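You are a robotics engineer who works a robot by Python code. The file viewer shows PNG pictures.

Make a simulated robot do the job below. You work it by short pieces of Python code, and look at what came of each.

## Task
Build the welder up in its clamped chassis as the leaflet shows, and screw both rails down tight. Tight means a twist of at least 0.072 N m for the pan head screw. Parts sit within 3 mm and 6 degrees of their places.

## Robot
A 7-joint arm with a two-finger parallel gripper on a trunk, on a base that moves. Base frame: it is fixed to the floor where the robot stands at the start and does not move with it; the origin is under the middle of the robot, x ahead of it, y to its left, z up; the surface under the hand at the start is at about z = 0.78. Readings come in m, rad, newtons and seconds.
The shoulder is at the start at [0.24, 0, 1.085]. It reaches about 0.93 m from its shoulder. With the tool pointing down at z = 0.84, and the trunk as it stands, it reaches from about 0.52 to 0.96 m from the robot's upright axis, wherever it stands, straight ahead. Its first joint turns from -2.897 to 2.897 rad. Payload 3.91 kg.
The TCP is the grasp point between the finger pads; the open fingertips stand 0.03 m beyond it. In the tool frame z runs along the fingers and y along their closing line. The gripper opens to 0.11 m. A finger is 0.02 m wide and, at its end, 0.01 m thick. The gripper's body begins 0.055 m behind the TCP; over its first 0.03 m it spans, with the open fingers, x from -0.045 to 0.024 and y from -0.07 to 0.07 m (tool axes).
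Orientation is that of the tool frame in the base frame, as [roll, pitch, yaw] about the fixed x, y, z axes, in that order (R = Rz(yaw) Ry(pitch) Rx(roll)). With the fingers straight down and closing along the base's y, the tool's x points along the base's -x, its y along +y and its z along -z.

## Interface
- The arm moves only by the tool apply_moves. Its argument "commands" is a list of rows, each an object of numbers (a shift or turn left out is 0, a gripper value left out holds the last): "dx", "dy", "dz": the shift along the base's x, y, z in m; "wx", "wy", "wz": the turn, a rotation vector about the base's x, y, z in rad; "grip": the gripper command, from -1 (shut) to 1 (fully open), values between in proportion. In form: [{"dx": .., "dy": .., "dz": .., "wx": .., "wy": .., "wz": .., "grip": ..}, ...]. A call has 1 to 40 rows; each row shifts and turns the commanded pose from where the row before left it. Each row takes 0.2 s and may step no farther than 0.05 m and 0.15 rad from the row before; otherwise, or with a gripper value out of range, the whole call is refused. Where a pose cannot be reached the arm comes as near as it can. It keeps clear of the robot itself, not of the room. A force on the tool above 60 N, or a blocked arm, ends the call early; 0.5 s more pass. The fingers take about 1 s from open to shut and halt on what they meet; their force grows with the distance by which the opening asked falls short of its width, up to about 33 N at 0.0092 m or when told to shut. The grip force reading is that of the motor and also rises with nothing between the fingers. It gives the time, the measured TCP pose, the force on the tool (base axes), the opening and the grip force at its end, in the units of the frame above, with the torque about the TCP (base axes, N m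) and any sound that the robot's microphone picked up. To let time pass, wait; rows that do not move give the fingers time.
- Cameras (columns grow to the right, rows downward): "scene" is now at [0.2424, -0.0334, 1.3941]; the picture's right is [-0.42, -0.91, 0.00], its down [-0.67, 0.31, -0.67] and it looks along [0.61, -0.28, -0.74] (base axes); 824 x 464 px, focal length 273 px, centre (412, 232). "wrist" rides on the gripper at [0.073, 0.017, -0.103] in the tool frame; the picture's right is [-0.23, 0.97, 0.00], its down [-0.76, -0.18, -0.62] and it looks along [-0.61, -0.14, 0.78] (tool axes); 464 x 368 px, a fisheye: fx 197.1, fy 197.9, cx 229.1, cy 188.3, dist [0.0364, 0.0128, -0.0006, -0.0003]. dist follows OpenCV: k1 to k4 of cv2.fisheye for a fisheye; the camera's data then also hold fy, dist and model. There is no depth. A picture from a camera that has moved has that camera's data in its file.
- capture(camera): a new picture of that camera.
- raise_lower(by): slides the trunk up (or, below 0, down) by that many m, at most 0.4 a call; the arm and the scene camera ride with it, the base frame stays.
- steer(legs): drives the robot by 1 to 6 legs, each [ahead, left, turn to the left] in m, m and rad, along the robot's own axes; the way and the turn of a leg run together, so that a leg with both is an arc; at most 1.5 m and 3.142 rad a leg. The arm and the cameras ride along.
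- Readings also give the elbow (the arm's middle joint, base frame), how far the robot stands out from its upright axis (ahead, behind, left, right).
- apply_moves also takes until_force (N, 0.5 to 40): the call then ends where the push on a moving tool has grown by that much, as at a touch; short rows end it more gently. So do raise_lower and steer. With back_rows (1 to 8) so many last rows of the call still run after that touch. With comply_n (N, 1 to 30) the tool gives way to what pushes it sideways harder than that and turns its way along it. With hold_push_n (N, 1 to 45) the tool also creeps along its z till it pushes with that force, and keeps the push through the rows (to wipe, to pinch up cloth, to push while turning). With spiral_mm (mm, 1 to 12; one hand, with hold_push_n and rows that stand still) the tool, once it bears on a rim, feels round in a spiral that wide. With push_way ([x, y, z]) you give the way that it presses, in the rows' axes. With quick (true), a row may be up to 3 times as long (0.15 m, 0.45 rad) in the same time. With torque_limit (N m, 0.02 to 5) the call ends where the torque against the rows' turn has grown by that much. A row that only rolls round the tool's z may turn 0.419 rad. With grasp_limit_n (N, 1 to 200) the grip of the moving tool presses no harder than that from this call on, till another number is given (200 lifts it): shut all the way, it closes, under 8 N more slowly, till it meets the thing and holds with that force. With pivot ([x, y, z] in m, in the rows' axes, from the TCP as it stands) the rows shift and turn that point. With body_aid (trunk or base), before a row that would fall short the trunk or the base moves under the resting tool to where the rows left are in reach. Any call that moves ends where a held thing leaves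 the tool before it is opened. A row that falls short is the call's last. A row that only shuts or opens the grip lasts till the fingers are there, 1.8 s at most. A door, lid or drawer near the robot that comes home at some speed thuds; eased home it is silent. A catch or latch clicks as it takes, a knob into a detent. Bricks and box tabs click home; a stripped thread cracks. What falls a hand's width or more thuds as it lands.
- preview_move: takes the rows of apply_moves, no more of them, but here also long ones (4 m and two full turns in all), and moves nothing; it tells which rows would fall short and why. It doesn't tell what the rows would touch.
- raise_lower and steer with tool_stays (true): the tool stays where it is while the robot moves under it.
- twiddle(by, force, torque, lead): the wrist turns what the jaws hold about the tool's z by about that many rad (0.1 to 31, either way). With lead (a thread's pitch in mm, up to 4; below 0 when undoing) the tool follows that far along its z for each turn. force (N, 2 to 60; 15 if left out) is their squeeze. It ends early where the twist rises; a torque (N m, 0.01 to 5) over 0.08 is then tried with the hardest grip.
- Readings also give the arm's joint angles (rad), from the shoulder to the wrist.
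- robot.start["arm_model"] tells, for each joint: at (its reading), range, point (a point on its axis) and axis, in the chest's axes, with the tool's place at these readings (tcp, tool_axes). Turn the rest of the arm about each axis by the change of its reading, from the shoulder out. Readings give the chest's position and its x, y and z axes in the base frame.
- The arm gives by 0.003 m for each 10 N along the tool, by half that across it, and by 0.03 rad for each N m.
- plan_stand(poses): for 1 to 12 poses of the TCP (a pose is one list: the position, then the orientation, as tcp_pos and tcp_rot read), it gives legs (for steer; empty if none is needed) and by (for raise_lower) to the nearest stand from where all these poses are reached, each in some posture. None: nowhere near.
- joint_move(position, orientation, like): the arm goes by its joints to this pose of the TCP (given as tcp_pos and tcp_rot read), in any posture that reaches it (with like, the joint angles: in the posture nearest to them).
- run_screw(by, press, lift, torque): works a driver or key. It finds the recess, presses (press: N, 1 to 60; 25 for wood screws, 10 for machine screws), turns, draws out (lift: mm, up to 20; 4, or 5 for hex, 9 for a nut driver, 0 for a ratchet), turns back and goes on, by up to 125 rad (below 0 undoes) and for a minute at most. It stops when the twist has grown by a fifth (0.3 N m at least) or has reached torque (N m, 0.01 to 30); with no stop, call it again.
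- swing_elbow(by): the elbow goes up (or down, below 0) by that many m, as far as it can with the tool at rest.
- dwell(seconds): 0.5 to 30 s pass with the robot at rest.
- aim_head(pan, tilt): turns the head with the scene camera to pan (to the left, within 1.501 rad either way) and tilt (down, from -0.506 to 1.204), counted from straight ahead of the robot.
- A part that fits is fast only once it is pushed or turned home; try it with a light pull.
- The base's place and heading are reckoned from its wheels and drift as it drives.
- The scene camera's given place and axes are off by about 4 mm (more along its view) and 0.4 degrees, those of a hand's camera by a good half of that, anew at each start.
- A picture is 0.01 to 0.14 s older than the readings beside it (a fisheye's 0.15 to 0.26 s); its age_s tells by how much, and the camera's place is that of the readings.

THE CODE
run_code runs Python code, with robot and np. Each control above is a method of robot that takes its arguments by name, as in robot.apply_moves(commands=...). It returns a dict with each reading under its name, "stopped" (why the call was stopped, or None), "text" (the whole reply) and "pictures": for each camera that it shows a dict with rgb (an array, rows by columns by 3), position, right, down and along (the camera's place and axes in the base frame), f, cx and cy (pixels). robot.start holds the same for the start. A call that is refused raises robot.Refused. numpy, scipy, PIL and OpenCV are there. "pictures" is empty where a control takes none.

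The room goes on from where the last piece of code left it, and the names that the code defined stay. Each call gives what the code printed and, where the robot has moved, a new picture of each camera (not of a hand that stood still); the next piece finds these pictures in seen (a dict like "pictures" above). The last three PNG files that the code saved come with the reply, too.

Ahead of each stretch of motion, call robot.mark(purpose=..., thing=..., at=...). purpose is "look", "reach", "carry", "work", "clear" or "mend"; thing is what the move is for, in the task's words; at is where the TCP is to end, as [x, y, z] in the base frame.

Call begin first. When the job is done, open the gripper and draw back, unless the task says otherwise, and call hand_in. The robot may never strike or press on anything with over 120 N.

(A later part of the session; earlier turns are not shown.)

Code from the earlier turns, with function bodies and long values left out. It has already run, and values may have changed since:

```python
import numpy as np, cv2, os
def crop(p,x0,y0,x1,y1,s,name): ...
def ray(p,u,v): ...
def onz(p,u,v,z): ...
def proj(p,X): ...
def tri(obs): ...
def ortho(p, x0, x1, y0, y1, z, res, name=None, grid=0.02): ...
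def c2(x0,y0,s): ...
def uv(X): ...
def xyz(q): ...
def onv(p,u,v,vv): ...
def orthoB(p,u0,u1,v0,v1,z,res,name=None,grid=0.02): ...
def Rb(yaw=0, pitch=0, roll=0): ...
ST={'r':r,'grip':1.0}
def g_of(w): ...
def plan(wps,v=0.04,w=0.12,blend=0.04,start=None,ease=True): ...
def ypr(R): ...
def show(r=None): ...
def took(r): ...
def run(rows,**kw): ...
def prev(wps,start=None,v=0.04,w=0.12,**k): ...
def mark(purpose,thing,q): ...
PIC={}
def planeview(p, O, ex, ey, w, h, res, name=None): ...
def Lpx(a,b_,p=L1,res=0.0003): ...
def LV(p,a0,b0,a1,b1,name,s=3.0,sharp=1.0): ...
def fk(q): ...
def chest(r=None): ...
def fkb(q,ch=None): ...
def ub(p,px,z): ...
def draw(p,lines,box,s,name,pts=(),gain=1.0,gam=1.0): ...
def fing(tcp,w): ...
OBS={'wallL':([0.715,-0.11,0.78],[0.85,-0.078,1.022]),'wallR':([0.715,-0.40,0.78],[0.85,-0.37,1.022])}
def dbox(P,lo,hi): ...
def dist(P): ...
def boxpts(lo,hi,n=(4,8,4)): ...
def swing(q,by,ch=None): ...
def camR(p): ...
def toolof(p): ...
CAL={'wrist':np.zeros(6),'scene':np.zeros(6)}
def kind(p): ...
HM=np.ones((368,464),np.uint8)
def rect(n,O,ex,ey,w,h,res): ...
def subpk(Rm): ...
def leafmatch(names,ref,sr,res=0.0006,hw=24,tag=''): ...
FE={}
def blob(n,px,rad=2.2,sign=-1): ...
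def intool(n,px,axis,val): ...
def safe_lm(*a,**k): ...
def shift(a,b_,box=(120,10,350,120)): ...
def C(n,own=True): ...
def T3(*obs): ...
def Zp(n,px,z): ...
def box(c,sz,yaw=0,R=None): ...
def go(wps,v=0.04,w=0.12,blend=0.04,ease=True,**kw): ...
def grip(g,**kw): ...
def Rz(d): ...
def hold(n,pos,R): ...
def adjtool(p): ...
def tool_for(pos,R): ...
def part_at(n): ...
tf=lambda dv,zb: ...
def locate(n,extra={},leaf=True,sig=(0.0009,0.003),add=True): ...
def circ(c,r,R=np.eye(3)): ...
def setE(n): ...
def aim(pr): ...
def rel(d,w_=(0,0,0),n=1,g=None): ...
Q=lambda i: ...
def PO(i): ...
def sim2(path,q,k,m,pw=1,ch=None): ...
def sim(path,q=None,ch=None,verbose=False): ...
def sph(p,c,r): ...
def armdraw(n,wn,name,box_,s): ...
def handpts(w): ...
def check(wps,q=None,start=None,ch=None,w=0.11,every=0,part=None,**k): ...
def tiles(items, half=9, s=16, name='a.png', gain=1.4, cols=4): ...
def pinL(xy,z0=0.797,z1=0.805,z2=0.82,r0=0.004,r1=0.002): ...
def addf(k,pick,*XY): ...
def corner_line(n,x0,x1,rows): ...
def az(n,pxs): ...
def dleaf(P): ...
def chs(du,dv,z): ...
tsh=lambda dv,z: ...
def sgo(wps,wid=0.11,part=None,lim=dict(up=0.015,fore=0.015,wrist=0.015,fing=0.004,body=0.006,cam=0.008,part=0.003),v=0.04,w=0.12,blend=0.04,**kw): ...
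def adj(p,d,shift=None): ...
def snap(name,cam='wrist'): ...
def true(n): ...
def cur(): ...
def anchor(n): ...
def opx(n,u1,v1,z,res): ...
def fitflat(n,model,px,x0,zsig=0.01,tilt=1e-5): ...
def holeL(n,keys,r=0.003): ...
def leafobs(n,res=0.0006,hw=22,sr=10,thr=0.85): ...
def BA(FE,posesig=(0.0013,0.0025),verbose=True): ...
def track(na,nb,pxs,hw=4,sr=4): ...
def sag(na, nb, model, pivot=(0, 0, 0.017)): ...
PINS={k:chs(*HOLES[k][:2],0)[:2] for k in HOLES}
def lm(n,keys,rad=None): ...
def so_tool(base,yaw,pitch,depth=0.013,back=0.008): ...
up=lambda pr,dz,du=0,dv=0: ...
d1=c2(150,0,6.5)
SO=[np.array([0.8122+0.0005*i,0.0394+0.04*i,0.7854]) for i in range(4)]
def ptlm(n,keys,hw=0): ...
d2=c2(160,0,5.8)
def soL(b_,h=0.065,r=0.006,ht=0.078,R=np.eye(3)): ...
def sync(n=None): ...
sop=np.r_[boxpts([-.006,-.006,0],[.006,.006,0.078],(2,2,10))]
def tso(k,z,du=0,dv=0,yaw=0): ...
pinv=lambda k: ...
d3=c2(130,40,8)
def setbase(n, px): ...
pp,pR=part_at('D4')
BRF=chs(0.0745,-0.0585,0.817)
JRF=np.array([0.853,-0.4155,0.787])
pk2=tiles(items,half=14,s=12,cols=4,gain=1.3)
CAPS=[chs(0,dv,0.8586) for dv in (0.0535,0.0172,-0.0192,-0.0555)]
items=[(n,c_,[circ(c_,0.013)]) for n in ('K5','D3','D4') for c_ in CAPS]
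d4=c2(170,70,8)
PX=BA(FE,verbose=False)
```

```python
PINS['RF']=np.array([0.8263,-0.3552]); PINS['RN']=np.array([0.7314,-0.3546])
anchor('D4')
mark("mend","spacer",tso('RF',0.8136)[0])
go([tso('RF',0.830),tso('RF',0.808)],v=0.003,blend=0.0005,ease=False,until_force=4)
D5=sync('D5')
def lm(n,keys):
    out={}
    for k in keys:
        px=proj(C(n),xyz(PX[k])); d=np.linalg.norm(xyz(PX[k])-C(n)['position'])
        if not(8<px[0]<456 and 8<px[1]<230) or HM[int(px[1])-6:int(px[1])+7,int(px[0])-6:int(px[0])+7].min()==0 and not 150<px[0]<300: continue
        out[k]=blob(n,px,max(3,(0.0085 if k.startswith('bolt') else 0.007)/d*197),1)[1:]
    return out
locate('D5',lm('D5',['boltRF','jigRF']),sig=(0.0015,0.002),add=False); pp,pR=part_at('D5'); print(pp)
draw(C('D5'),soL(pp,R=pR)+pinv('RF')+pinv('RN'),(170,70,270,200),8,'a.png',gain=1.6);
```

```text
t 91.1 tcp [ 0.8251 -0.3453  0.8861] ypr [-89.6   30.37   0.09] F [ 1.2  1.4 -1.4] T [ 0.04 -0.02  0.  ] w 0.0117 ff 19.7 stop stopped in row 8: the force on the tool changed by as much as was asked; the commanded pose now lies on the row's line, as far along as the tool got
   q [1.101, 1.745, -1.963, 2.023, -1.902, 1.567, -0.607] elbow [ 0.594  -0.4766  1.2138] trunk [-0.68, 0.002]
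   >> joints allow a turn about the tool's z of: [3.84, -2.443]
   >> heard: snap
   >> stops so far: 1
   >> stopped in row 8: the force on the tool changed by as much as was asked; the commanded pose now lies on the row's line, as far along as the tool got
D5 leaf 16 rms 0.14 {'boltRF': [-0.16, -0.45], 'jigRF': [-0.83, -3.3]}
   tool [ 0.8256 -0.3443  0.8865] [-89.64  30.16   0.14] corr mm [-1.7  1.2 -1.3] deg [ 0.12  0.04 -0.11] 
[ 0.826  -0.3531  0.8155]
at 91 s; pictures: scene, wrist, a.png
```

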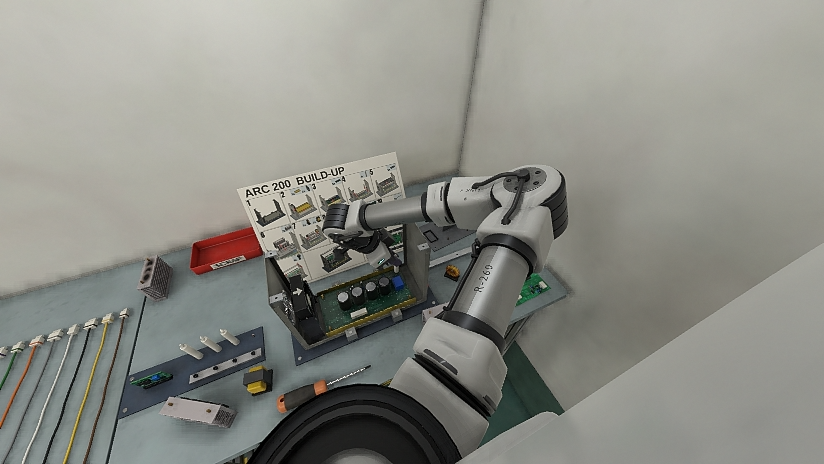

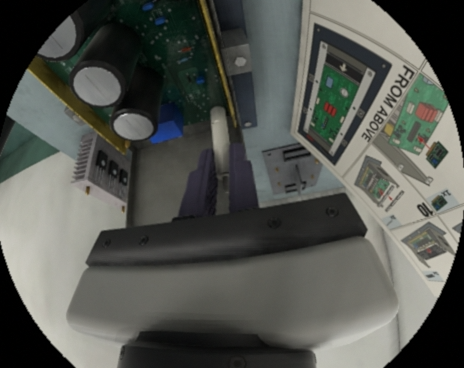

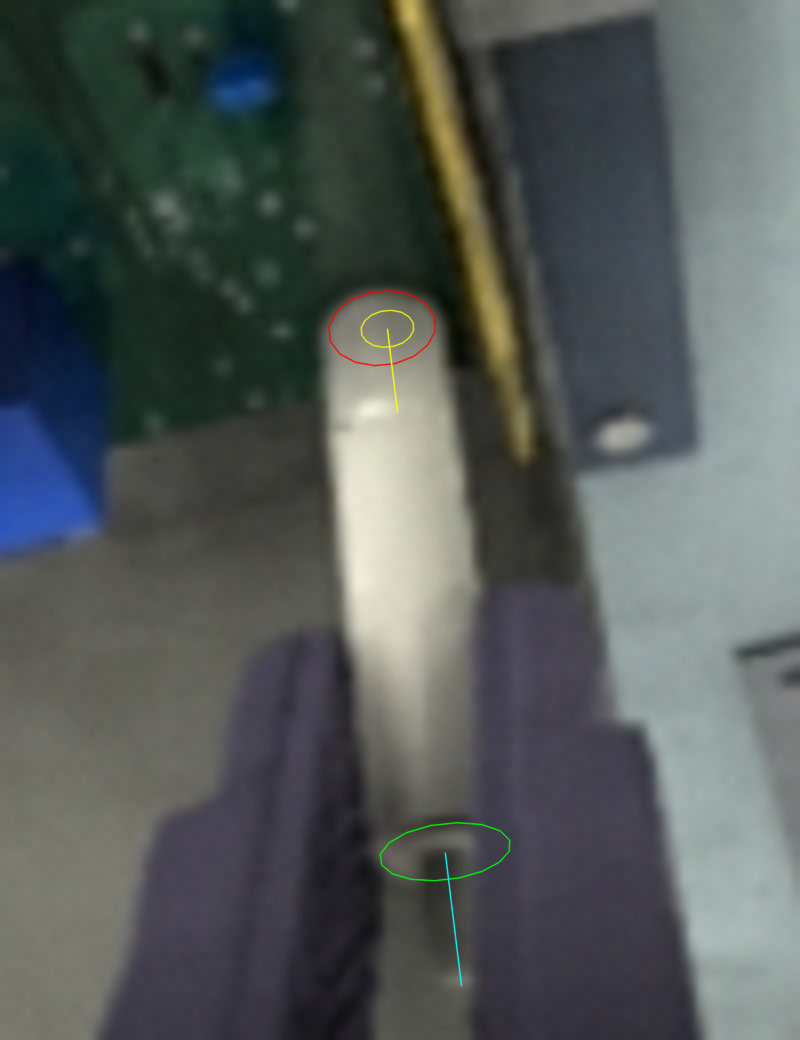

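```python
mark("work","spacer",true('D5')[0])
run(rel([0,0,0.004],n=4),until_force=2.5); ST['cmd']=None
D6=sync('D6'); print(shift(PIC['D5'],D6,(130,20,260,110)))
```

```text
t 92.0 tcp [ 0.8252 -0.3453  0.8861] ypr [-89.6   30.37   0.03] F [-0.4  0.1 -0.6] T [0.01 0.   0.03] w 0.0117 ff 20.1 stop stopped in row 2: the force on the tool changed by as much as was asked; the commanded pose now lies on the row's line, as far along as the tool got
   q [1.1, 1.745, -1.963, 2.021, -1.902, 1.569, -0.607] elbow [ 0.5959 -0.4756  1.2148] trunk [-0.68, 0.002]
   >> joints allow a turn about the tool's z of: [3.84, -2.443]
   >> stops so far: 1
   >> stopped in row 2: the force on the tool changed by as much as was asked; the commanded pose now lies on the row's line, as far along as the tool got
(array([0.024 , 0.0077], dtype=float32), 0.9995770852834605)
at 92 s; pictures: scene, wrist
```

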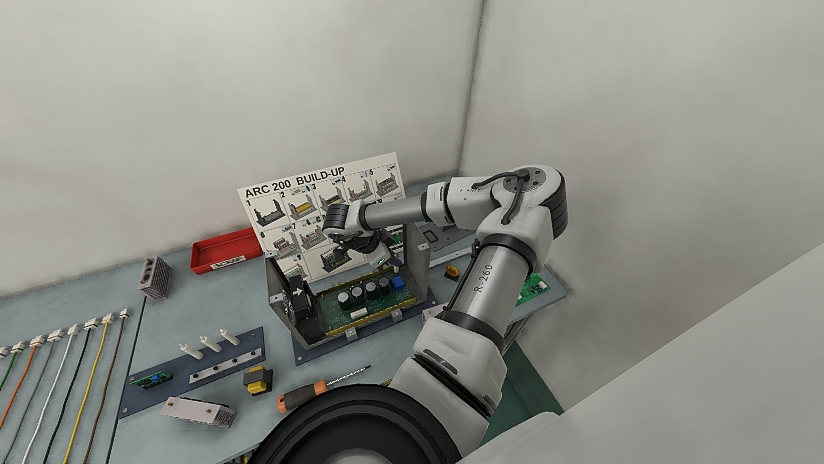

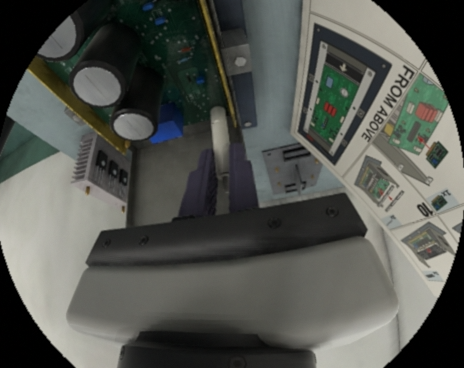

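```python
OBS['soRF']=([0.820,-0.3615,0.81],[0.8325,-0.349,0.892])
def leave_to(g,out=0.045,mid=[],thing="spacer",wid=0.026,skip=()):
    pass
mark("clear","spacer",[0.82,-0.25,1.05])
grip(g_of(0.026)); p0,R_=cur()
g2=so_tool(SO[1],-90,30)
wp=[(p0-0.05*R_[:,2],R_),([0.815,-0.22,1.085],g2[1]),([0.81,0.03,1.085],g2[1]),up(g2,0.11),up(g2,0.04)]
o_=OBS.pop('soRF'); 
mark("reach","spacer",g2[0])
sgo(wp,wid=0.026); OBS['soRF']=o_
D7=sync('D7')
def sofeat(n,idx):
    # tops of the spacers still on the tray, by matching with picture D1/D2
    pass
draw(C('D7'),sum([soL(b_) for b_ in SO[1:]],[]),(150,0,310,200),6.5,'a.png',pts=[PX['jigLN']]);
```

```text
t 92.8 tcp [ 0.8252 -0.3454  0.8861] ypr [-89.6   30.37   0.03] F [-0.4 -0.1 -0.1] T [ 0.   -0.03  0.01] w 0.0256 ff 0.1 stop None
   q [1.1, 1.745, -1.963, 2.021, -1.902, 1.569, -0.607] elbow [ 0.5925 -0.4759  1.2165] trunk [-0.68, 0.002]
   >> mean force: [0.22, 0.41, -0.19]
   >> joints allow a turn about the tool's z of: [3.84, -2.443]
   >> stops so far: 1
rows 19 min {'up': 0.137, 'fore': 0.074, 'wrist': 0.093, 'fing': 0.02, 'body': 0.032, 'cam': 0.032} maxerr 0.0000 qend [-0.02  1.76 -2.02  1.56 -1.39  1.66 -0.06] el [ 0.755 -0.133  1.219]
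t 97.1 tcp [0.8134 0.089  0.8955] ypr [-89.83  30.08  -0.21] F [ 0.4 -0.6  1.2] T [-0.02 -0.04 -0.03] w 0.0256 ff 0.0 stop None
   q [0.003, 1.719, -1.967, 1.553, -1.436, 1.707, -0.066] elbow [ 0.7592 -0.1376  1.2025] trunk [-0.68, 0.002]
   >> joints allow a turn about the tool's z of: [3.142, -2.793]
   >> stops so far: 1
   reading - aim mm [ 0.7 -1.4 -1. ] deg [-0.08  0.18  0.07]
at 97 s; pictures: scene, wrist, a.png
```

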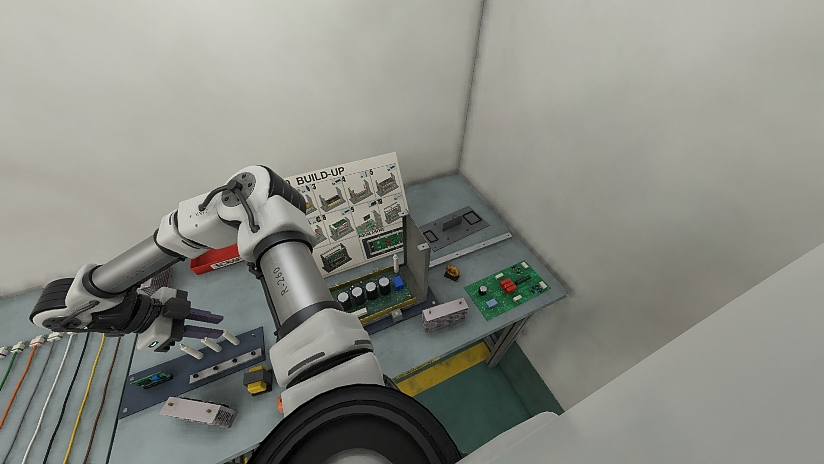

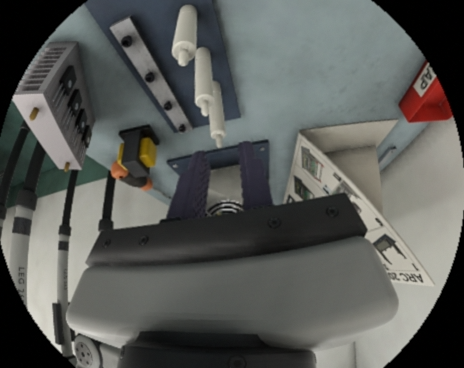

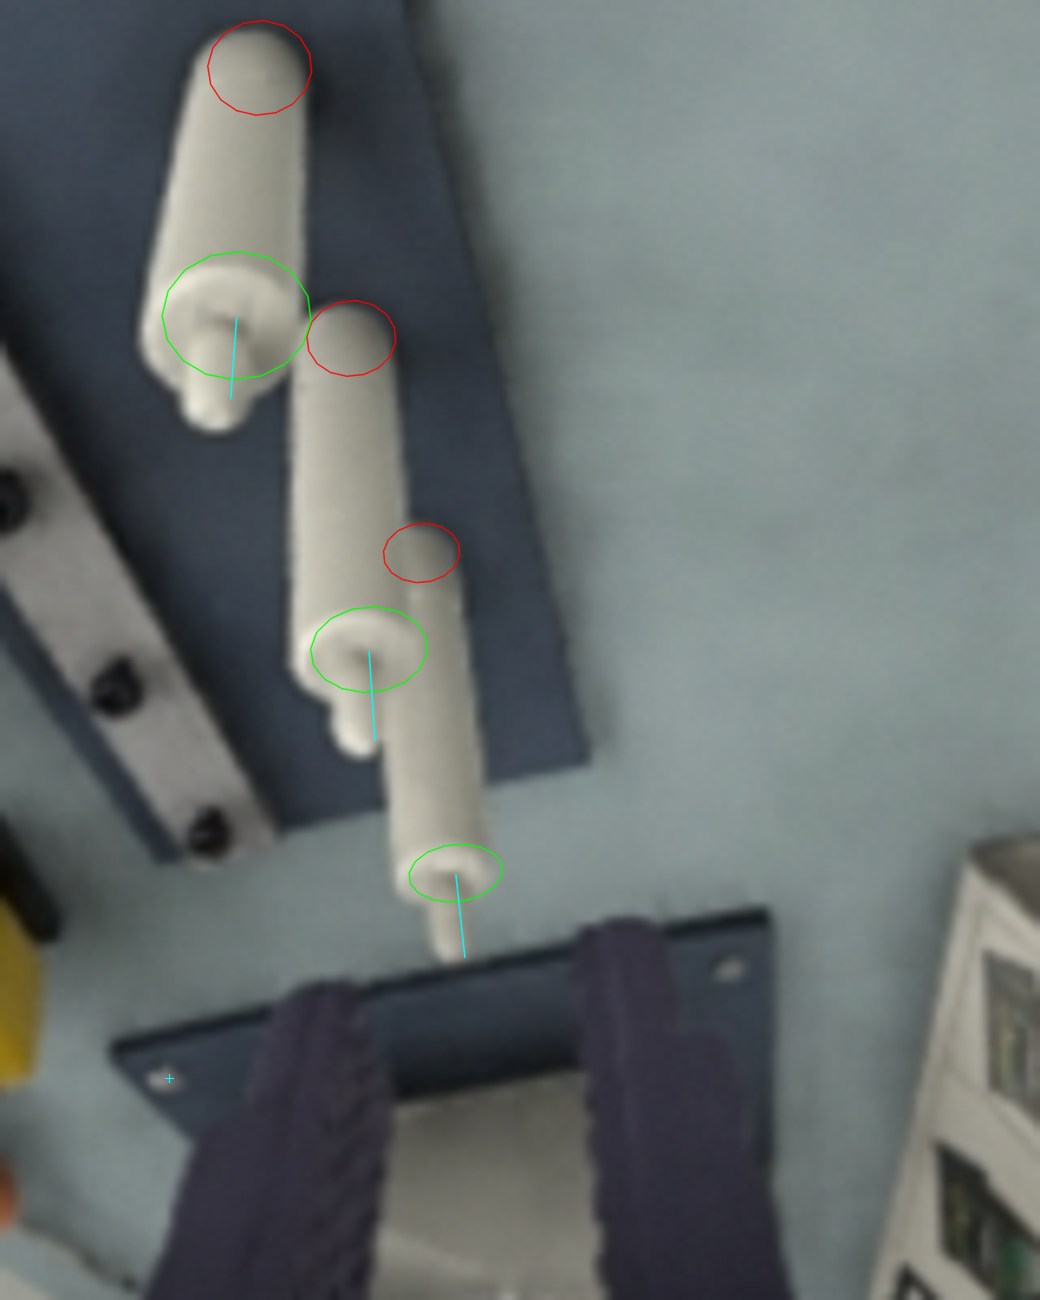

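```python
PX['so4']=SO[3]+[0,0,0.065]; PX['so4t']=SO[3]+[0,0,0.0768]
locate('D7',{'jigLN':blob('D7',d1(166,1080),3.5,1)[1:],'so4':d1(222,331),'so4t':d1(215,405),'so3':d1(357,656),'so3t':d1(356,735),'so2':d1(447,875),'so2t':d1(451,947)},sig=(0.0015,0.002),add=False)
anchor('D7')
mark("reach","spacer",g2[0])
go([g2],v=0.015)
grip(-1)
D8=sync('D8')
draw(C('D8'),sum([soL(b_) for b_ in SO[1:]],[]),(160,0,300,215),5.8,'a.png',pts=[PX['jigLN']]);
```

```text
D7 leaf 2 rms 0.27 {'jigLN': [0.38, -0.24], 'so4': [-0.08, -0.08], 'so4t': [0.02, -0.19], 'so3': [0.04, 0.05], 'so3t': [0.4, 0.53], 'so2': [-0.08, 0.06], 'so2t': [-0.38, 0.01]}
   tool [0.815  0.0912 0.8972] [-89.9   30.19  -0.27] corr mm [ 0.3  1.2 -0.2] deg [ 0.01 -0.07 -0.08] ('true-aim mm', array([2.3, 0.8, 0.7]), array([-0.19,  0.23, -0.04]))
t 98.5 tcp [0.8101 0.0875 0.8575] ypr [-90.06  29.68   0.03] F [ 0.2 -0.5 -0.4] T [-0.02  0.03  0.02] w 0.0256 ff 0.1 stop None
   q [-0.007, 1.663, -2.009, 1.541, -1.482, 1.655, -0.051] elbow [ 0.7602 -0.1354  1.1845] trunk [-0.68, 0.002]
   >> joints allow a turn about the tool's z of: [3.142, -2.967]
   >> stops so far: 1
   reading - aim mm [-2.6 -2.9  1. ] deg [ 0.32 -0.03 -0.04]
t 99.7 tcp [0.81   0.0875 0.8574] ypr [-90.06  29.68   0.03] F [-0.6  0.2  0.4] T [-0.    0.01  0.  ] w 0.0119 ff 19.5 stop None
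   q [-0.009, 1.663, -2.009, 1.541, -1.482, 1.655, -0.051] elbow [ 0.7602 -0.1354  1.1845] trunk [-0.68, 0.002]
   >> mean force: [0.05, -0.05, 0.02]
   >> joints allow a turn about the tool's z of: [3.142, -2.967]
   >> stops so far: 1
at 100 s; pictures: scene, wrist, a.png
```

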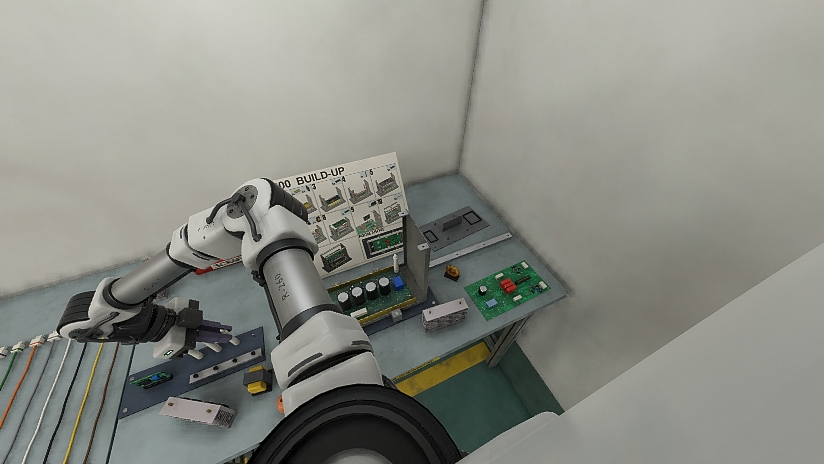

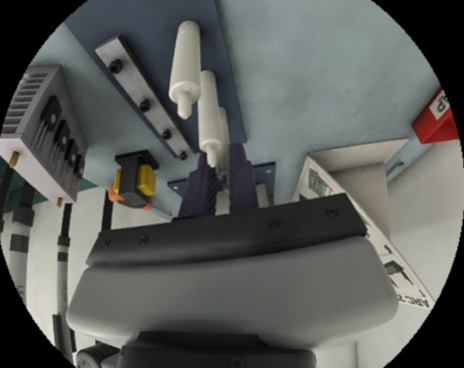

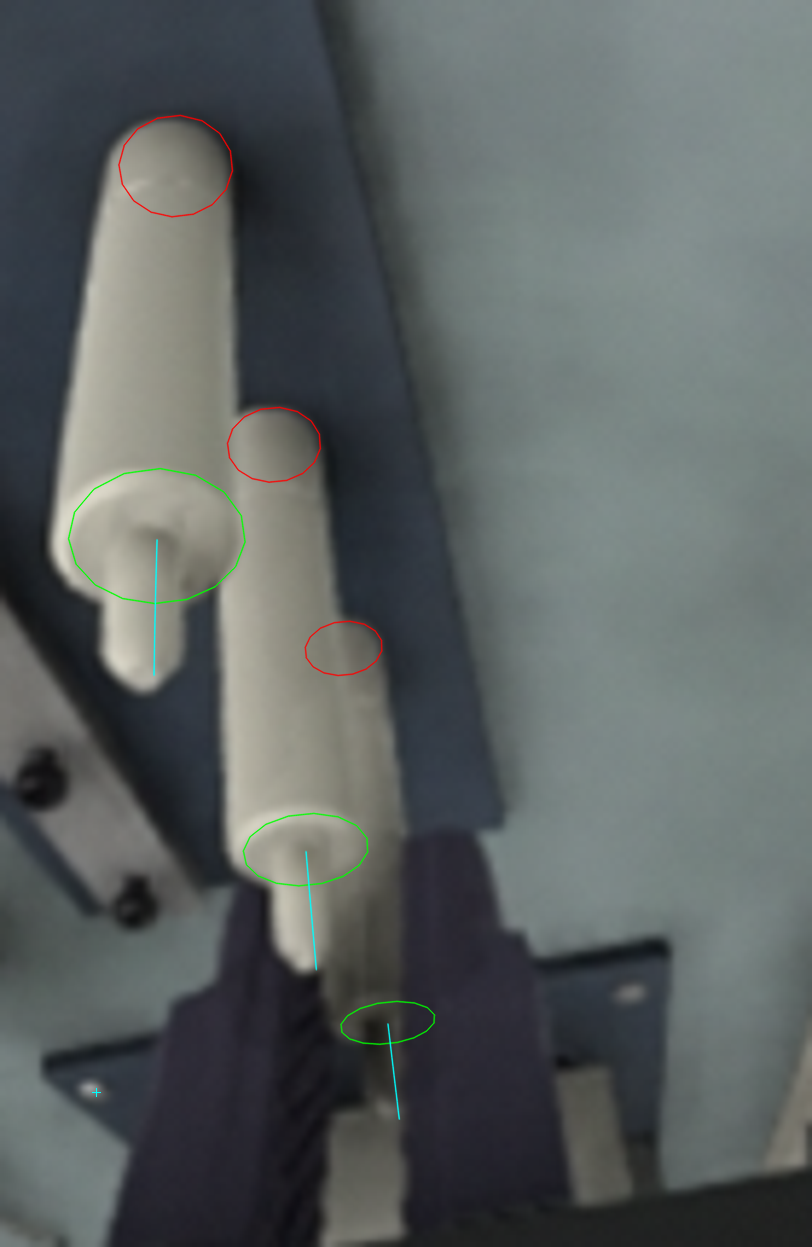

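```python
locate('D8',{'jigLN':blob('D8',d2(92,1090),3.5,1)[1:],'so4':d2(146,541),'so4t':d2(142,665),'so3':d2(296,850),'so3t':d2(301,952)},sig=(0.002,0.002),add=False)
print(hold('D8',SO[1],np.eye(3))[0]); anchor('D8')
def go2(wps,slow,vs=0.008,gate=True,wid=0.11,part=None,v=0.04,blend=0.03,lim=None,**kw):
    # a fast way that runs on into a slow straight end
    import io,contextlib
    L=dict(up=0.015,fore=0.015,wrist=0.015,fing=0.004,body=0.006,cam=0.008,part=0.003); L.update(lim or {})
    bf=io.StringIO()
    with contextlib.redirect_stdout(bf): check(wps+slow,w=wid,part=part,v=v,blend=blend)
    s=bf.getvalue(); print(s.strip()); mins=eval(s[s.index('{'):s.index('}')+1]); err=float(s.split('maxerr')[1].split()[0])
    bad={k:x for k,x in mins.items() if x<L[k]}
    if gate and (bad or err>0.002): raise RuntimeError('not moved: too close %s err %s'%(bad,err))
    r1,p1=plan(wps,v,0.12,blend,start=ST['cmd']); g0=ST['grip']; ST['grip']=r1[-1]['grip']
    r2,p2=plan(slow,vs,0.05,0.002,start=p1[-1],ease=False); ST['grip']=g0
    r=run(r1+r2,**kw); ST['cmd']=None if (r['stopped'] or 'out of reach' in r['text']) else p2[-1]
    if ST['cmd'] is not None: p,R=cur(); print('   reading - aim mm',np.round((p-p2[-1][0])*1000,1))
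    return r
p0,R_=ST['cmd']
wp=[(p0+[0,0,0.05],R_),([0.80,0.05,1.10],R_),([0.79,-0.02,1.13],R_),([0.76,-0.20,1.13],R_),tso('RN',0.91,0,0.025),tso('RN',0.853)]
mark("carry","spacer",tso('RN',0.8136)[0])
go2(wp,[tso('RN',0.835)],vs=0.006,wid=0.012,part=sop)
D9=sync('D9'); locate('D9',lm('D9',['boltRF']),sig=(0.0013,0.002),add=False); pp,pR=part_at('D9'); print(pp,PINS['RN'])
draw(C('D9'),soL(pp,R=pR)+pinv('RN')+soL(np.array([*PINS['RF'],0.8136])),(170,40,350,210),7.5,'a.png',gain=1.6,pts=[PX[k] for k in('tipRN','jigRN','cap2','cap3','boltRF')]);
```

```text
D8 leaf 0 rms 0.00 {'jigLN': [0.24, 0.05], 'so4': [-0.09, 0.35], 'so4t': [-0.05, -0.42], 'so3': [0.04, -0.31], 'so3t': [0.1, 0.72]}
   tool [0.813  0.0903 0.8582] [-89.85  29.73  -0.04] corr mm [0.  1.  0.2] deg [-0.05 -0.01  0.06] ('true-aim mm', array([ 0.3, -0.1,  1.8]), array([0.27, 0.04, 0.13]))
[ 0.0266 -0.0003  0.0687]
rows 22 min {'up': 0.112, 'fore': 0.076, 'wrist': 0.099, 'fing': 0.018, 'body': 0.025, 'cam': 0.055, 'part': 0.011} maxerr 0.0000 qend [ 1.3   1.78 -1.92  2.33 -1.92  1.63 -0.5 ] el [ 0.531 -0.507  1.227]
t 105.0 tcp [ 0.7292 -0.3445  0.9064] ypr [-90.06  29.68   0.03] F [ 0.4 -0.8 -0.5] T [-0.    0.01  0.01] w 0.0117 ff 19.4 stop None
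   q [1.299, 1.803, -1.937, 2.337, -1.913, 1.599, -0.492] elbow [ 0.5353 -0.5057  1.2406] trunk [-0.68, 0.002]
   >> joints allow a turn about the tool's z of: [3.665, -2.618]
   >> stops so far: 1
   reading - aim mm [-2.5 -0.8 -1.4]
D9 leaf 3 rms 0.08 {'boltRF': [-0.39, 0.3]}
   tool [ 0.7294 -0.3453  0.9067] [-89.88  29.68  -0.12] corr mm [-3.1 -1.1 -1.6] deg [-0.06  0.07  0.03] ('true-aim mm', array([-2.3, -1.6, -1.2]), array([ 0.05,  0.06, -0.07]))
[ 0.729  -0.3562  0.8338] [ 0.7314 -0.3546]
at 105 s; pictures: scene, wrist, a.png
```

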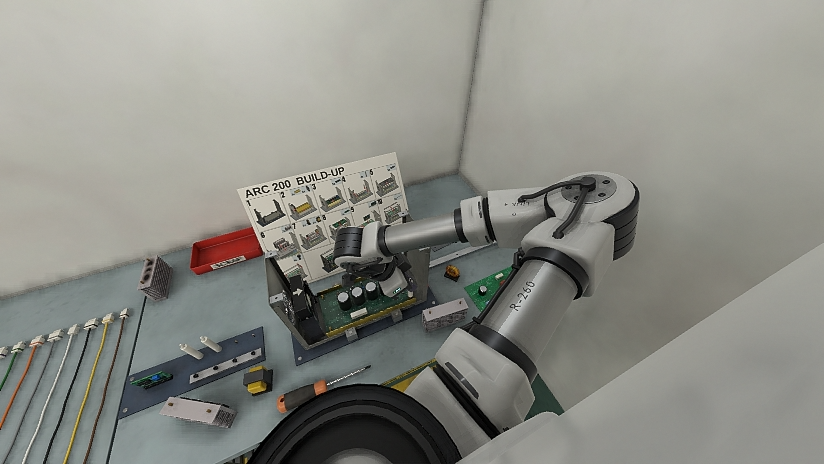

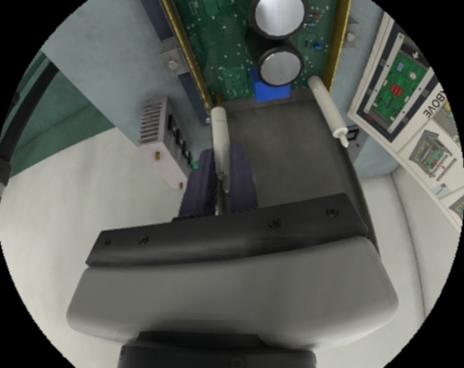

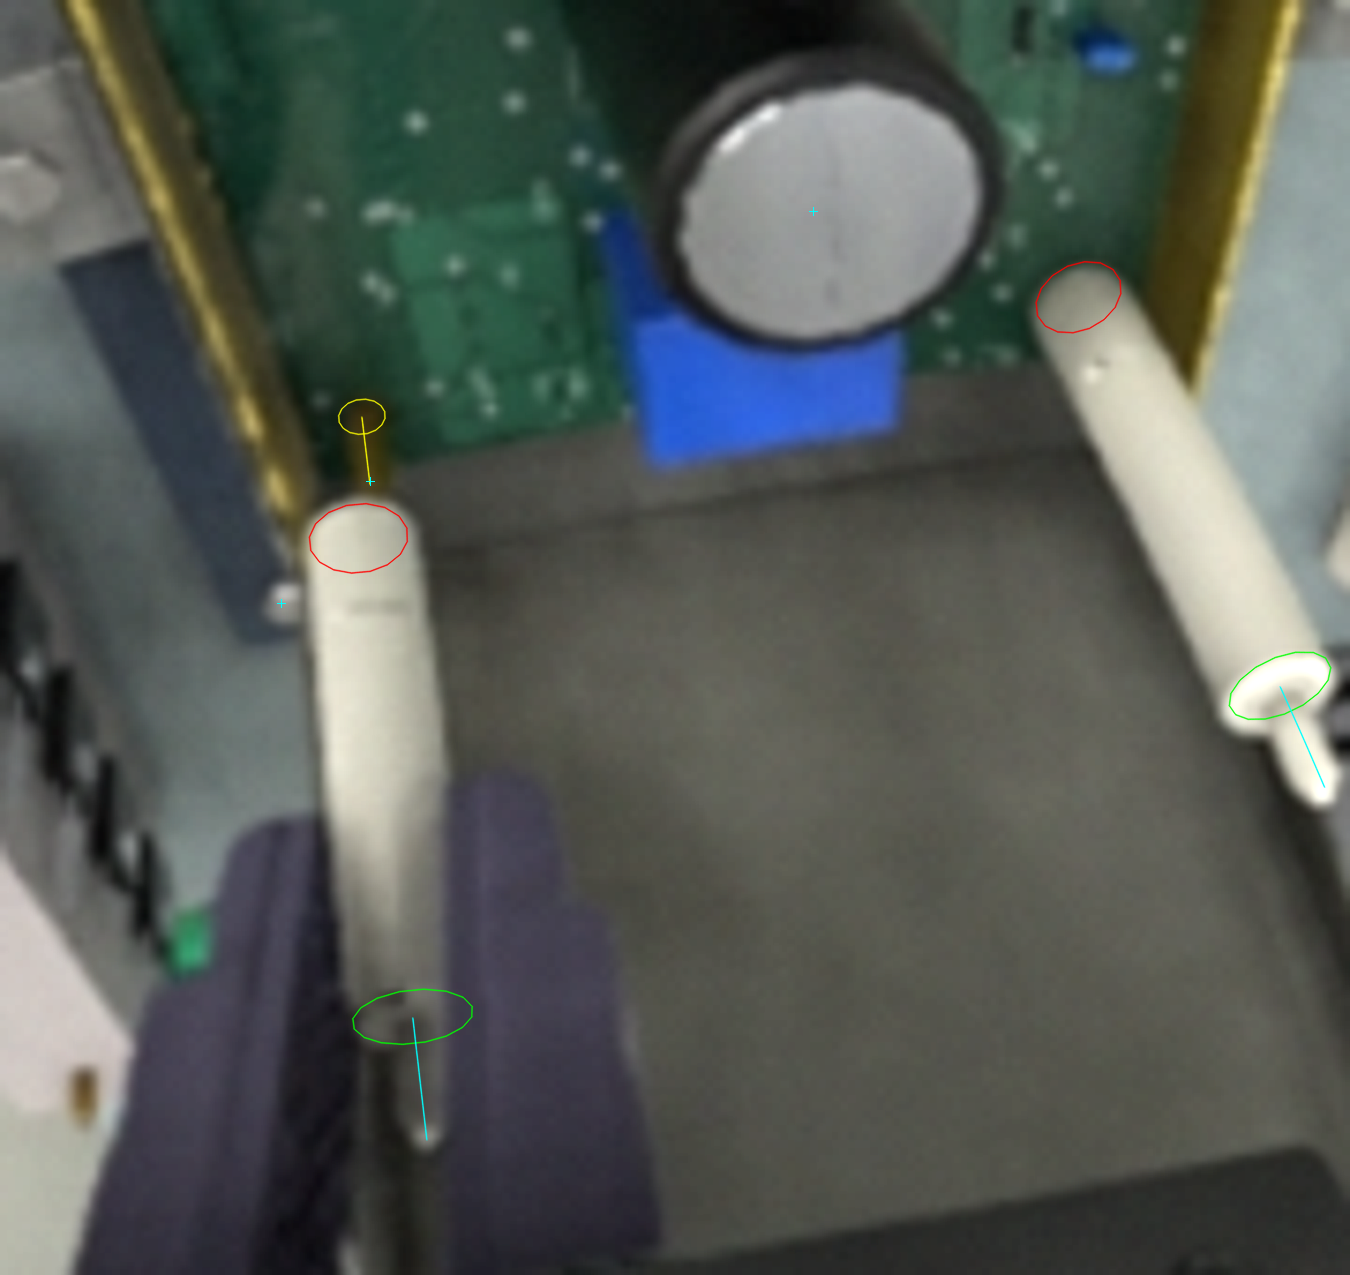

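```python
d9=c2(170,40,7.5); PX['footRN']=np.array([*PINS['RN'],0.8136])
locate('D9',{**lm('D9',['boltRF']),'footRN':d9(367,417),'cap3':d9(830,215),'jigRN':d9(287,603)},sig=(0.0015,0.002),add=False)
setbase('D9',d9(362,535)); print(part_at('D9')[0],PINS['RN']); anchor('D9')
mark("carry","spacer",tso('RN',0.8136)[0])
go([tso('RN',0.8315),tso('RN',0.808)],v=0.003,blend=0.0005,ease=False,until_force=4.5)
D10=sync('D10'); locate('D10',lm('D10',['boltRF']),sig=(0.0015,0.002),add=False); pp,pR=part_at('D10'); print(pp)
draw(C('D10'),soL(pp,R=pR)+pinv('RN'),(170,70,270,200),8,'a.png',gain=1.6);
```

```text
D9 leaf 3 rms 0.09 {'boltRF': [0.03, 0.77], 'footRN': [0.17, 0.11], 'cap3': [-1.12, -0.12], 'jigRN': [-0.06, 0.04]}
   tool [ 0.7286 -0.3447  0.9069] [-89.89  29.69  -0.08] corr mm [-3.8 -0.4 -1.4] deg [-0.07  0.04  0.03] ('true-aim mm', array([-3.1, -1. , -0.9]), array([ 0.03,  0.03, -0.06]))
foot y 0.42 mm
[ 0.7287 -0.3556  0.8341] [ 0.7314 -0.3546]
t 107.5 tcp [ 0.7309 -0.3441  0.8878] ypr [-90.06  29.68   0.03] F [ 0.  -0.4 -1.1] T [-0.    0.02 -0.02] w 0.0117 ff 19.5 stop stopped in row 10: the force on the tool changed by as much as was asked; the commanded pose now lies on the row's line, as far along as the tool got
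   q [1.274, 1.775, -1.984, 2.314, -1.953, 1.587, -0.475] elbow [ 0.5395 -0.5041  1.2214] trunk [-0.681, 0.002]
   >> joints allow a turn about the tool's z of: [3.665, -2.618]
   >> heard: snap
   >> stops so far: 1
   >> stopped in row 10: the force on the tool changed by as much as was asked; the commanded pose now lies on the row's line, as far along as the tool got
D10 leaf 1 rms 0.55 {'boltRF': [-0.18, 0.07]}
   tool [ 0.7304 -0.3439  0.8871] [-89.81  29.74  -0.16] corr mm [-2.9 -0.2 -2.4] deg [-0.01  0.04  0.  ] 
[ 0.7304 -0.3548  0.8143]
at 107 s; pictures: scene, wrist, a.png
```

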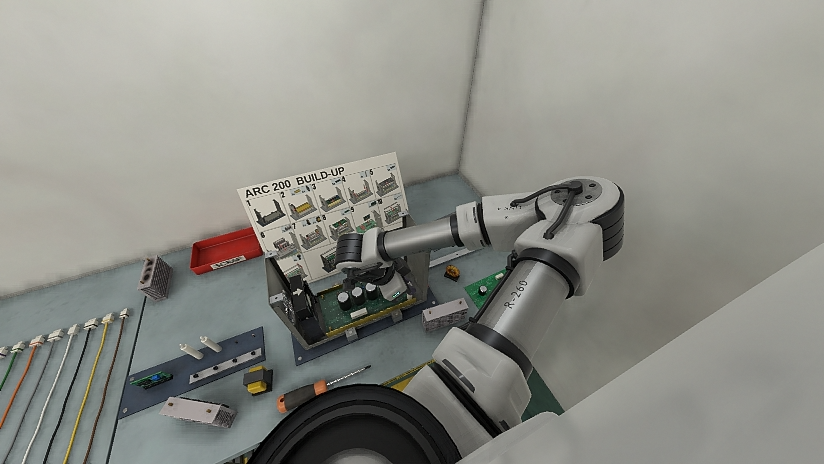

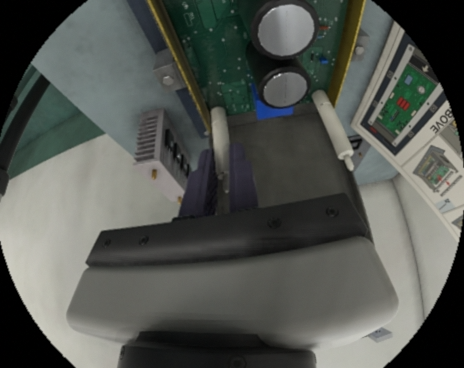

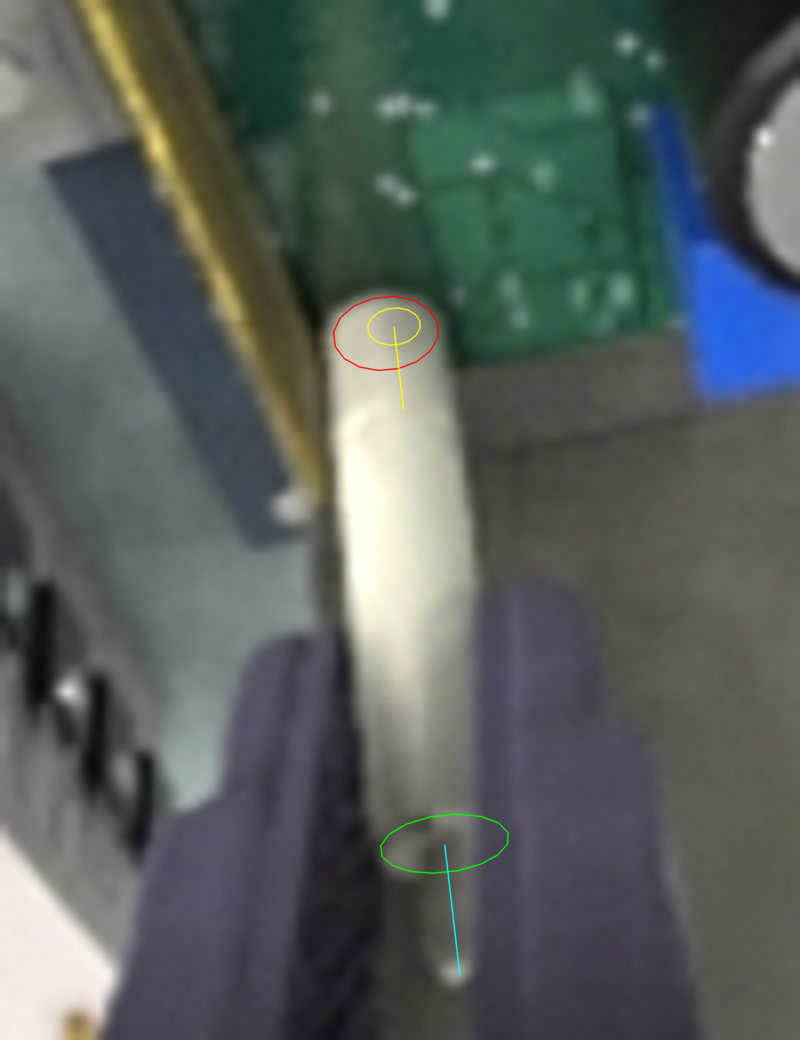

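```python
mark("work","spacer",true('D10')[0])
run(rel([0,0,0.004],n=4),until_force=3); ST['cmd']=None
p0,R_=cur(); q0=np.array(ST['r']['joint angles'])
PINS['LN']=np.array([0.7332,-0.1440]); PINS['LF']=np.array([0.8275,-0.1443])
OBS['fan']=([0.7355,-0.124,0.78],[0.828,-0.098,0.943]); OBS['pocket']=([0.732,-0.1267,0.78],[0.8315,-0.096,0.908])
rfo=OBS.pop('soRF')
def rot_path(y0,y1,p0_,p1_,P0,P1,n=3): return [(np.array(P0)+(np.array(P1)-P0)*t,Rb(y0+(y1-y0)*t,p0_+(p1_-p0_)*t)) for t in np.linspace(0,1,n+1)[1:]]
for name,(yp,pp_,yl,pl) in dict(A=(-90,-35,-90,-35),A2=(-130,-35,-90,-35),B=(-90,25,-270,25),B2=(-200,25,-270,25)).items():
    print('==',name); q,e=q0,(p0,R_); first=True
    for i,k in ((2,'LF'),(3,'LN')):
        g=so_tool(SO[i],yp,pp_); t_=so_tool([*PINS[k],0.8136],yl,pl)
        y0=-90 if first else yl; pt0=30 if first else pl; first=False
        w1_=[(e[0]-0.05*e[1][:,2],e[1]),([0.79,-0.21,1.085],Rb(y0,pt0*0.5))]+rot_path(y0,yp,pt0*0.5,pp_,[0.79,-0.21,1.085],[0.81,0.08,1.085])+[up(g,0.1),g]
        q,e=check(w1_,q,e,w=0.026)
        w2_=[up(g,0.05),([0.81,0.08,1.13],g[1])]+rot_path(yp,yl,pp_,pl,[0.81,0.08,1.13],[0.79,-0.21,1.13])+[up(t_,0.09,0,-0.035),up(t_,0.03),t_]
        q,e=check(w2_,q,e,w=0.013)
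```

```text
t 108.6 tcp [ 0.731  -0.344   0.8878] ypr [-90.06  29.74   0.03] F [ 0.2 -0.4 -1.1] T [-0.03 -0.01 -0.04] w 0.0117 ff 19.5 stop stopped in row 3: the force on the tool changed by as much as was asked; the commanded pose now lies on the row's line, as far along as the tool got
   q [1.272, 1.775, -1.984, 2.314, -1.953, 1.587, -0.475] elbow [ 0.5395 -0.5041  1.2214] trunk [-0.681, 0.002]
   >> joints allow a turn about the tool's z of: [3.665, -2.618]
   >> stops so far: 1
   >> stopped in row 3: the force on the tool changed by as much as was asked; the commanded pose now lies on the row's line, as far along as the tool got
== A
rows 21 min {'up': -0.016, 'fore': -0.038, 'wrist': 0.021, 'fing': 0.021, 'body': 0.033, 'cam': 0.044} maxerr 0.0000 qend [ 0.65  1.29 -1.76  1.93 -1.73  0.91 -0.3 ] el [ 0.697 -0.352  1.059]
rows 23 min {'up': -0.011, 'fore': -0.032, 'wrist': 0.022, 'fing': 0.005, 'body': 0.044, 'cam': 0.023} maxerr 0.0000 qend [ 1.28  1.11 -1.58  1.98 -1.52  1.35 -0.91] el [ 0.529 -0.473  1.005]
rows 21 min {'up': -0.001, 'fore': -0.04, 'wrist': 0.052, 'fing': 0.009, 'body': 0.05, 'cam': 0.027} maxerr 0.0000 qend [ 0.54  1.24 -1.7   1.87 -1.79  0.95 -0.25] el [ 0.71  -0.317  1.043]
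rows 23 min {'up': 0.0, 'fore': -0.028, 'wrist': 0.056, 'fing': 0.005, 'body': 0.044, 'cam': 0.023} maxerr 0.0000 qend [ 1.55  0.99 -1.68  2.28 -1.63  1.46 -0.84] el [ 0.444 -0.473  0.964]
== A2
rows 23 min {'up': 0.039, 'fore': -0.021, 'wrist': 0.052, 'fing': 0.021, 'body': 0.033, 'cam': 0.044} maxerr 0.0001 qend [ 0.55  1.46 -1.92  2.14 -2.37  0.95  1.  ] el [ 0.723 -0.33   1.115]
rows 23 min {'up': 0.048, 'fore': -0.032, 'wrist': 0.052, 'fing': 0.005, 'body': 0.044, 'cam': 0.023} maxerr 0.0001 qend [ 1.28  1.14 -1.6   1.98 -1.5   1.32 -0.91] el [ 0.53  -0.478  1.015]
rows 21 min {'up': 0.05, 'fore': -0.025, 'wrist': 0.052, 'fing': 0.009, 'body': 0.05, 'cam': 0.027} maxerr 0.0001 qend [ 0.44  1.42 -1.88  2.06 -2.37  0.99  1.01] el [ 0.736 -0.293  1.102]
rows 23 min {'up': 0.057, 'fore': -0.003, 'wrist': 0.056, 'fing': 0.005, 'body': 0.044, 'cam': 0.023} maxerr 0.0001 qend [ 1.54  1.07 -1.71  2.28 -1.6   1.38 -0.83] el [ 0.448 -0.487  0.987]
== B
rows 21 min {'up': 0.1, 'fore': 0.076, 'wrist': 0.096, 'fing': 0.021, 'body': 0.033, 'cam': 0.044} maxerr 0.0000 qend [-0.07  1.67 -2.01  1.47 -1.45  1.58 -0.06] el [ 0.755 -0.112  1.185]
rows 42 min {'up': 0.109, 'fore': 0.046, 'wrist': 0.095, 'fing': 0.005, 'body': 0.017, 'cam': 0.046} maxerr 0.0000 qend [ 1.15  1.6  -1.84  2.02 -1.35  0.99  2.33] el [ 0.582 -0.489  1.165]
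rows 40 min {'up': 0.094, 'fore': 0.056, 'wrist': 0.094, 'fing': 0.008, 'body': 0.024, 'cam': 0.048} maxerr 0.0000 qend [-0.19  1.66 -2.02  1.33 -1.41  1.59 -0.09] el [ 0.746 -0.072  1.181]
rows 42 min {'up': 0.103, 'fore': 0.055, 'wrist': 0.095, 'fing': 0.005, 'body': 0.016, 'cam': 0.046} maxerr 0.0000 qend [ 1.33  1.63 -1.89  2.32 -1.47  0.93  2.47] el [ 0.524 -0.516  1.176]
== B2
rows 30 min {'up': 0.116, 'fore': 0.025, 'wrist': 0.096, 'fing': 0.021, 'body': 0.033, 'cam': 0.044} maxerr 0.0000 qend [ 0.25  1.55 -1.86  1.47 -1.11  1.3   1.46] el [ 0.757 -0.227  1.147]
rows 26 min {'up': 0.123, 'fore': 0.037, 'wrist': 0.095, 'fing': 0.005, 'body': 0.017, 'cam': 0.046} maxerr 0.0000 qend [ 1.16  1.56 -1.82  2.02 -1.37  1.03  2.34] el [ 0.579 -0.49   1.154]
rows 24 min {'up': 0.067, 'fore': 0.013, 'wrist': 0.094, 'fing': 0.008, 'body': 0.024, 'cam': 0.048} maxerr 0.0000 qend [ 0.17  1.43 -1.72  1.38 -1.24  1.41  1.52] el [ 0.756 -0.197  1.109]
rows 26 min {'up': 0.074, 'fore': 0.024, 'wrist': 0.095, 'fing': 0.005, 'body': 0.016, 'cam': 0.046} maxerr 0.0000 qend [ 1.35  1.57 -1.87  2.32 -1.5   1.    2.47] el [ 0.518 -0.518  1.156]
at 109 s; pictures: scene, wrist
```

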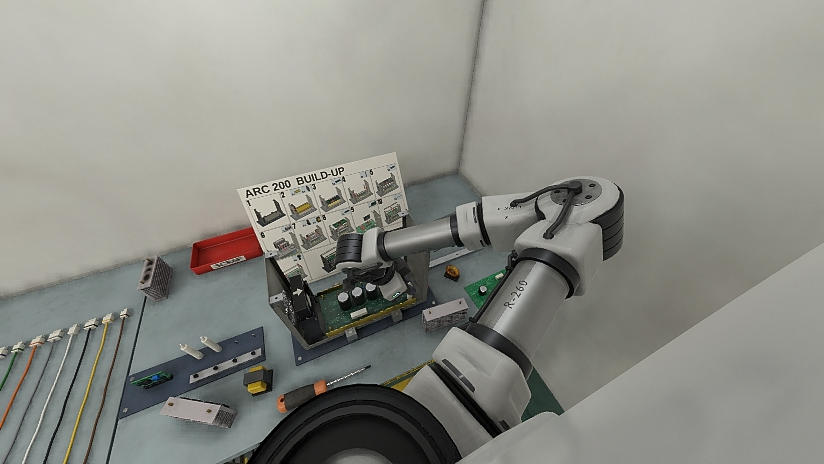

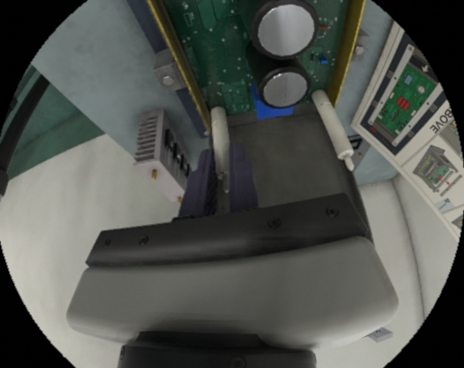

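```python
mark("clear","spacer",[0.77,-0.22,1.05])
grip(g_of(0.026)); p0,R_=cur()
g3=so_tool(SO[2],-160,27,back=0.007)
wp=[(p0-0.05*R_[:,2],R_),([0.78,-0.21,1.085],Rb(-100,25))]+rot_path(-100,-160,25,27,[0.78,-0.21,1.085],[0.815,0.10,1.085],2)+[up(g3,0.11),up(g3,0.055)]
check(wp+[g3],w=0.026)
mark("reach","spacer",g3[0])
go2(wp,[up(g3,0.04)],wid=0.026,blend=0.04)
OBS['soRF']=rfo; OBS['soRN']=([0.725,-0.361,0.81],[0.738,-0.348,0.892])
D11=sync('D11')
draw(C('D11'),sum([soL(b_) for b_ in SO[2:]],[]),(130,60,290,200),8.5,'a.png');
```

```text
t 109.1 tcp [ 0.731  -0.3427  0.8878] ypr [-90.06  29.74   0.03] F [-0.3  0.9  0.1] T [-0.02 -0.01 -0.01] w 0.0256 ff 0.0 stop None
   q [1.271, 1.775, -1.984, 2.318, -1.953, 1.588, -0.469] elbow [ 0.5402 -0.5037  1.2275] trunk [-0.681, 0.002]
   >> mean force: [-0.03, -1.39, -0.22]
   >> joints allow a turn about the tool's z of: [3.665, -2.618]
   >> stops so far: 1
rows 23 min {'up': 0.089, 'fore': 0.061, 'wrist': 0.095, 'fing': 0.023, 'body': 0.034, 'cam': 0.039} maxerr 0.0000 qend [ 0.03  1.61 -1.97  1.27 -1.06  1.53  0.79] el [ 0.761 -0.15   1.165]
rows 22 min {'up': 0.112, 'fore': 0.076, 'wrist': 0.095, 'fing': 0.023, 'body': 0.034, 'cam': 0.039} maxerr 0.0000 qend [ 0.05  1.67 -1.93  1.31 -1.02  1.57  0.81] el [ 0.76  -0.157  1.187]
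t 114.2 tcp [0.8218 0.1233 0.8979] ypr [-159.79   26.87    0.03] F [ 0.4  0.5 -0.4] T [ 0.03  0.01 -0.02] w 0.0256 ff 0.1 stop None
   q [0.052, 1.66, -1.922, 1.302, -1.033, 1.58, 0.81] elbow [ 0.7597 -0.1534  1.1885] trunk [-0.681, 0.002]
   >> joints allow a turn about the tool's z of: [2.443, -3.84]
   >> stops so far: 1
   reading - aim mm [-1.2  0.4  0. ]
at 114 s; pictures: scene, wrist, a.png
```

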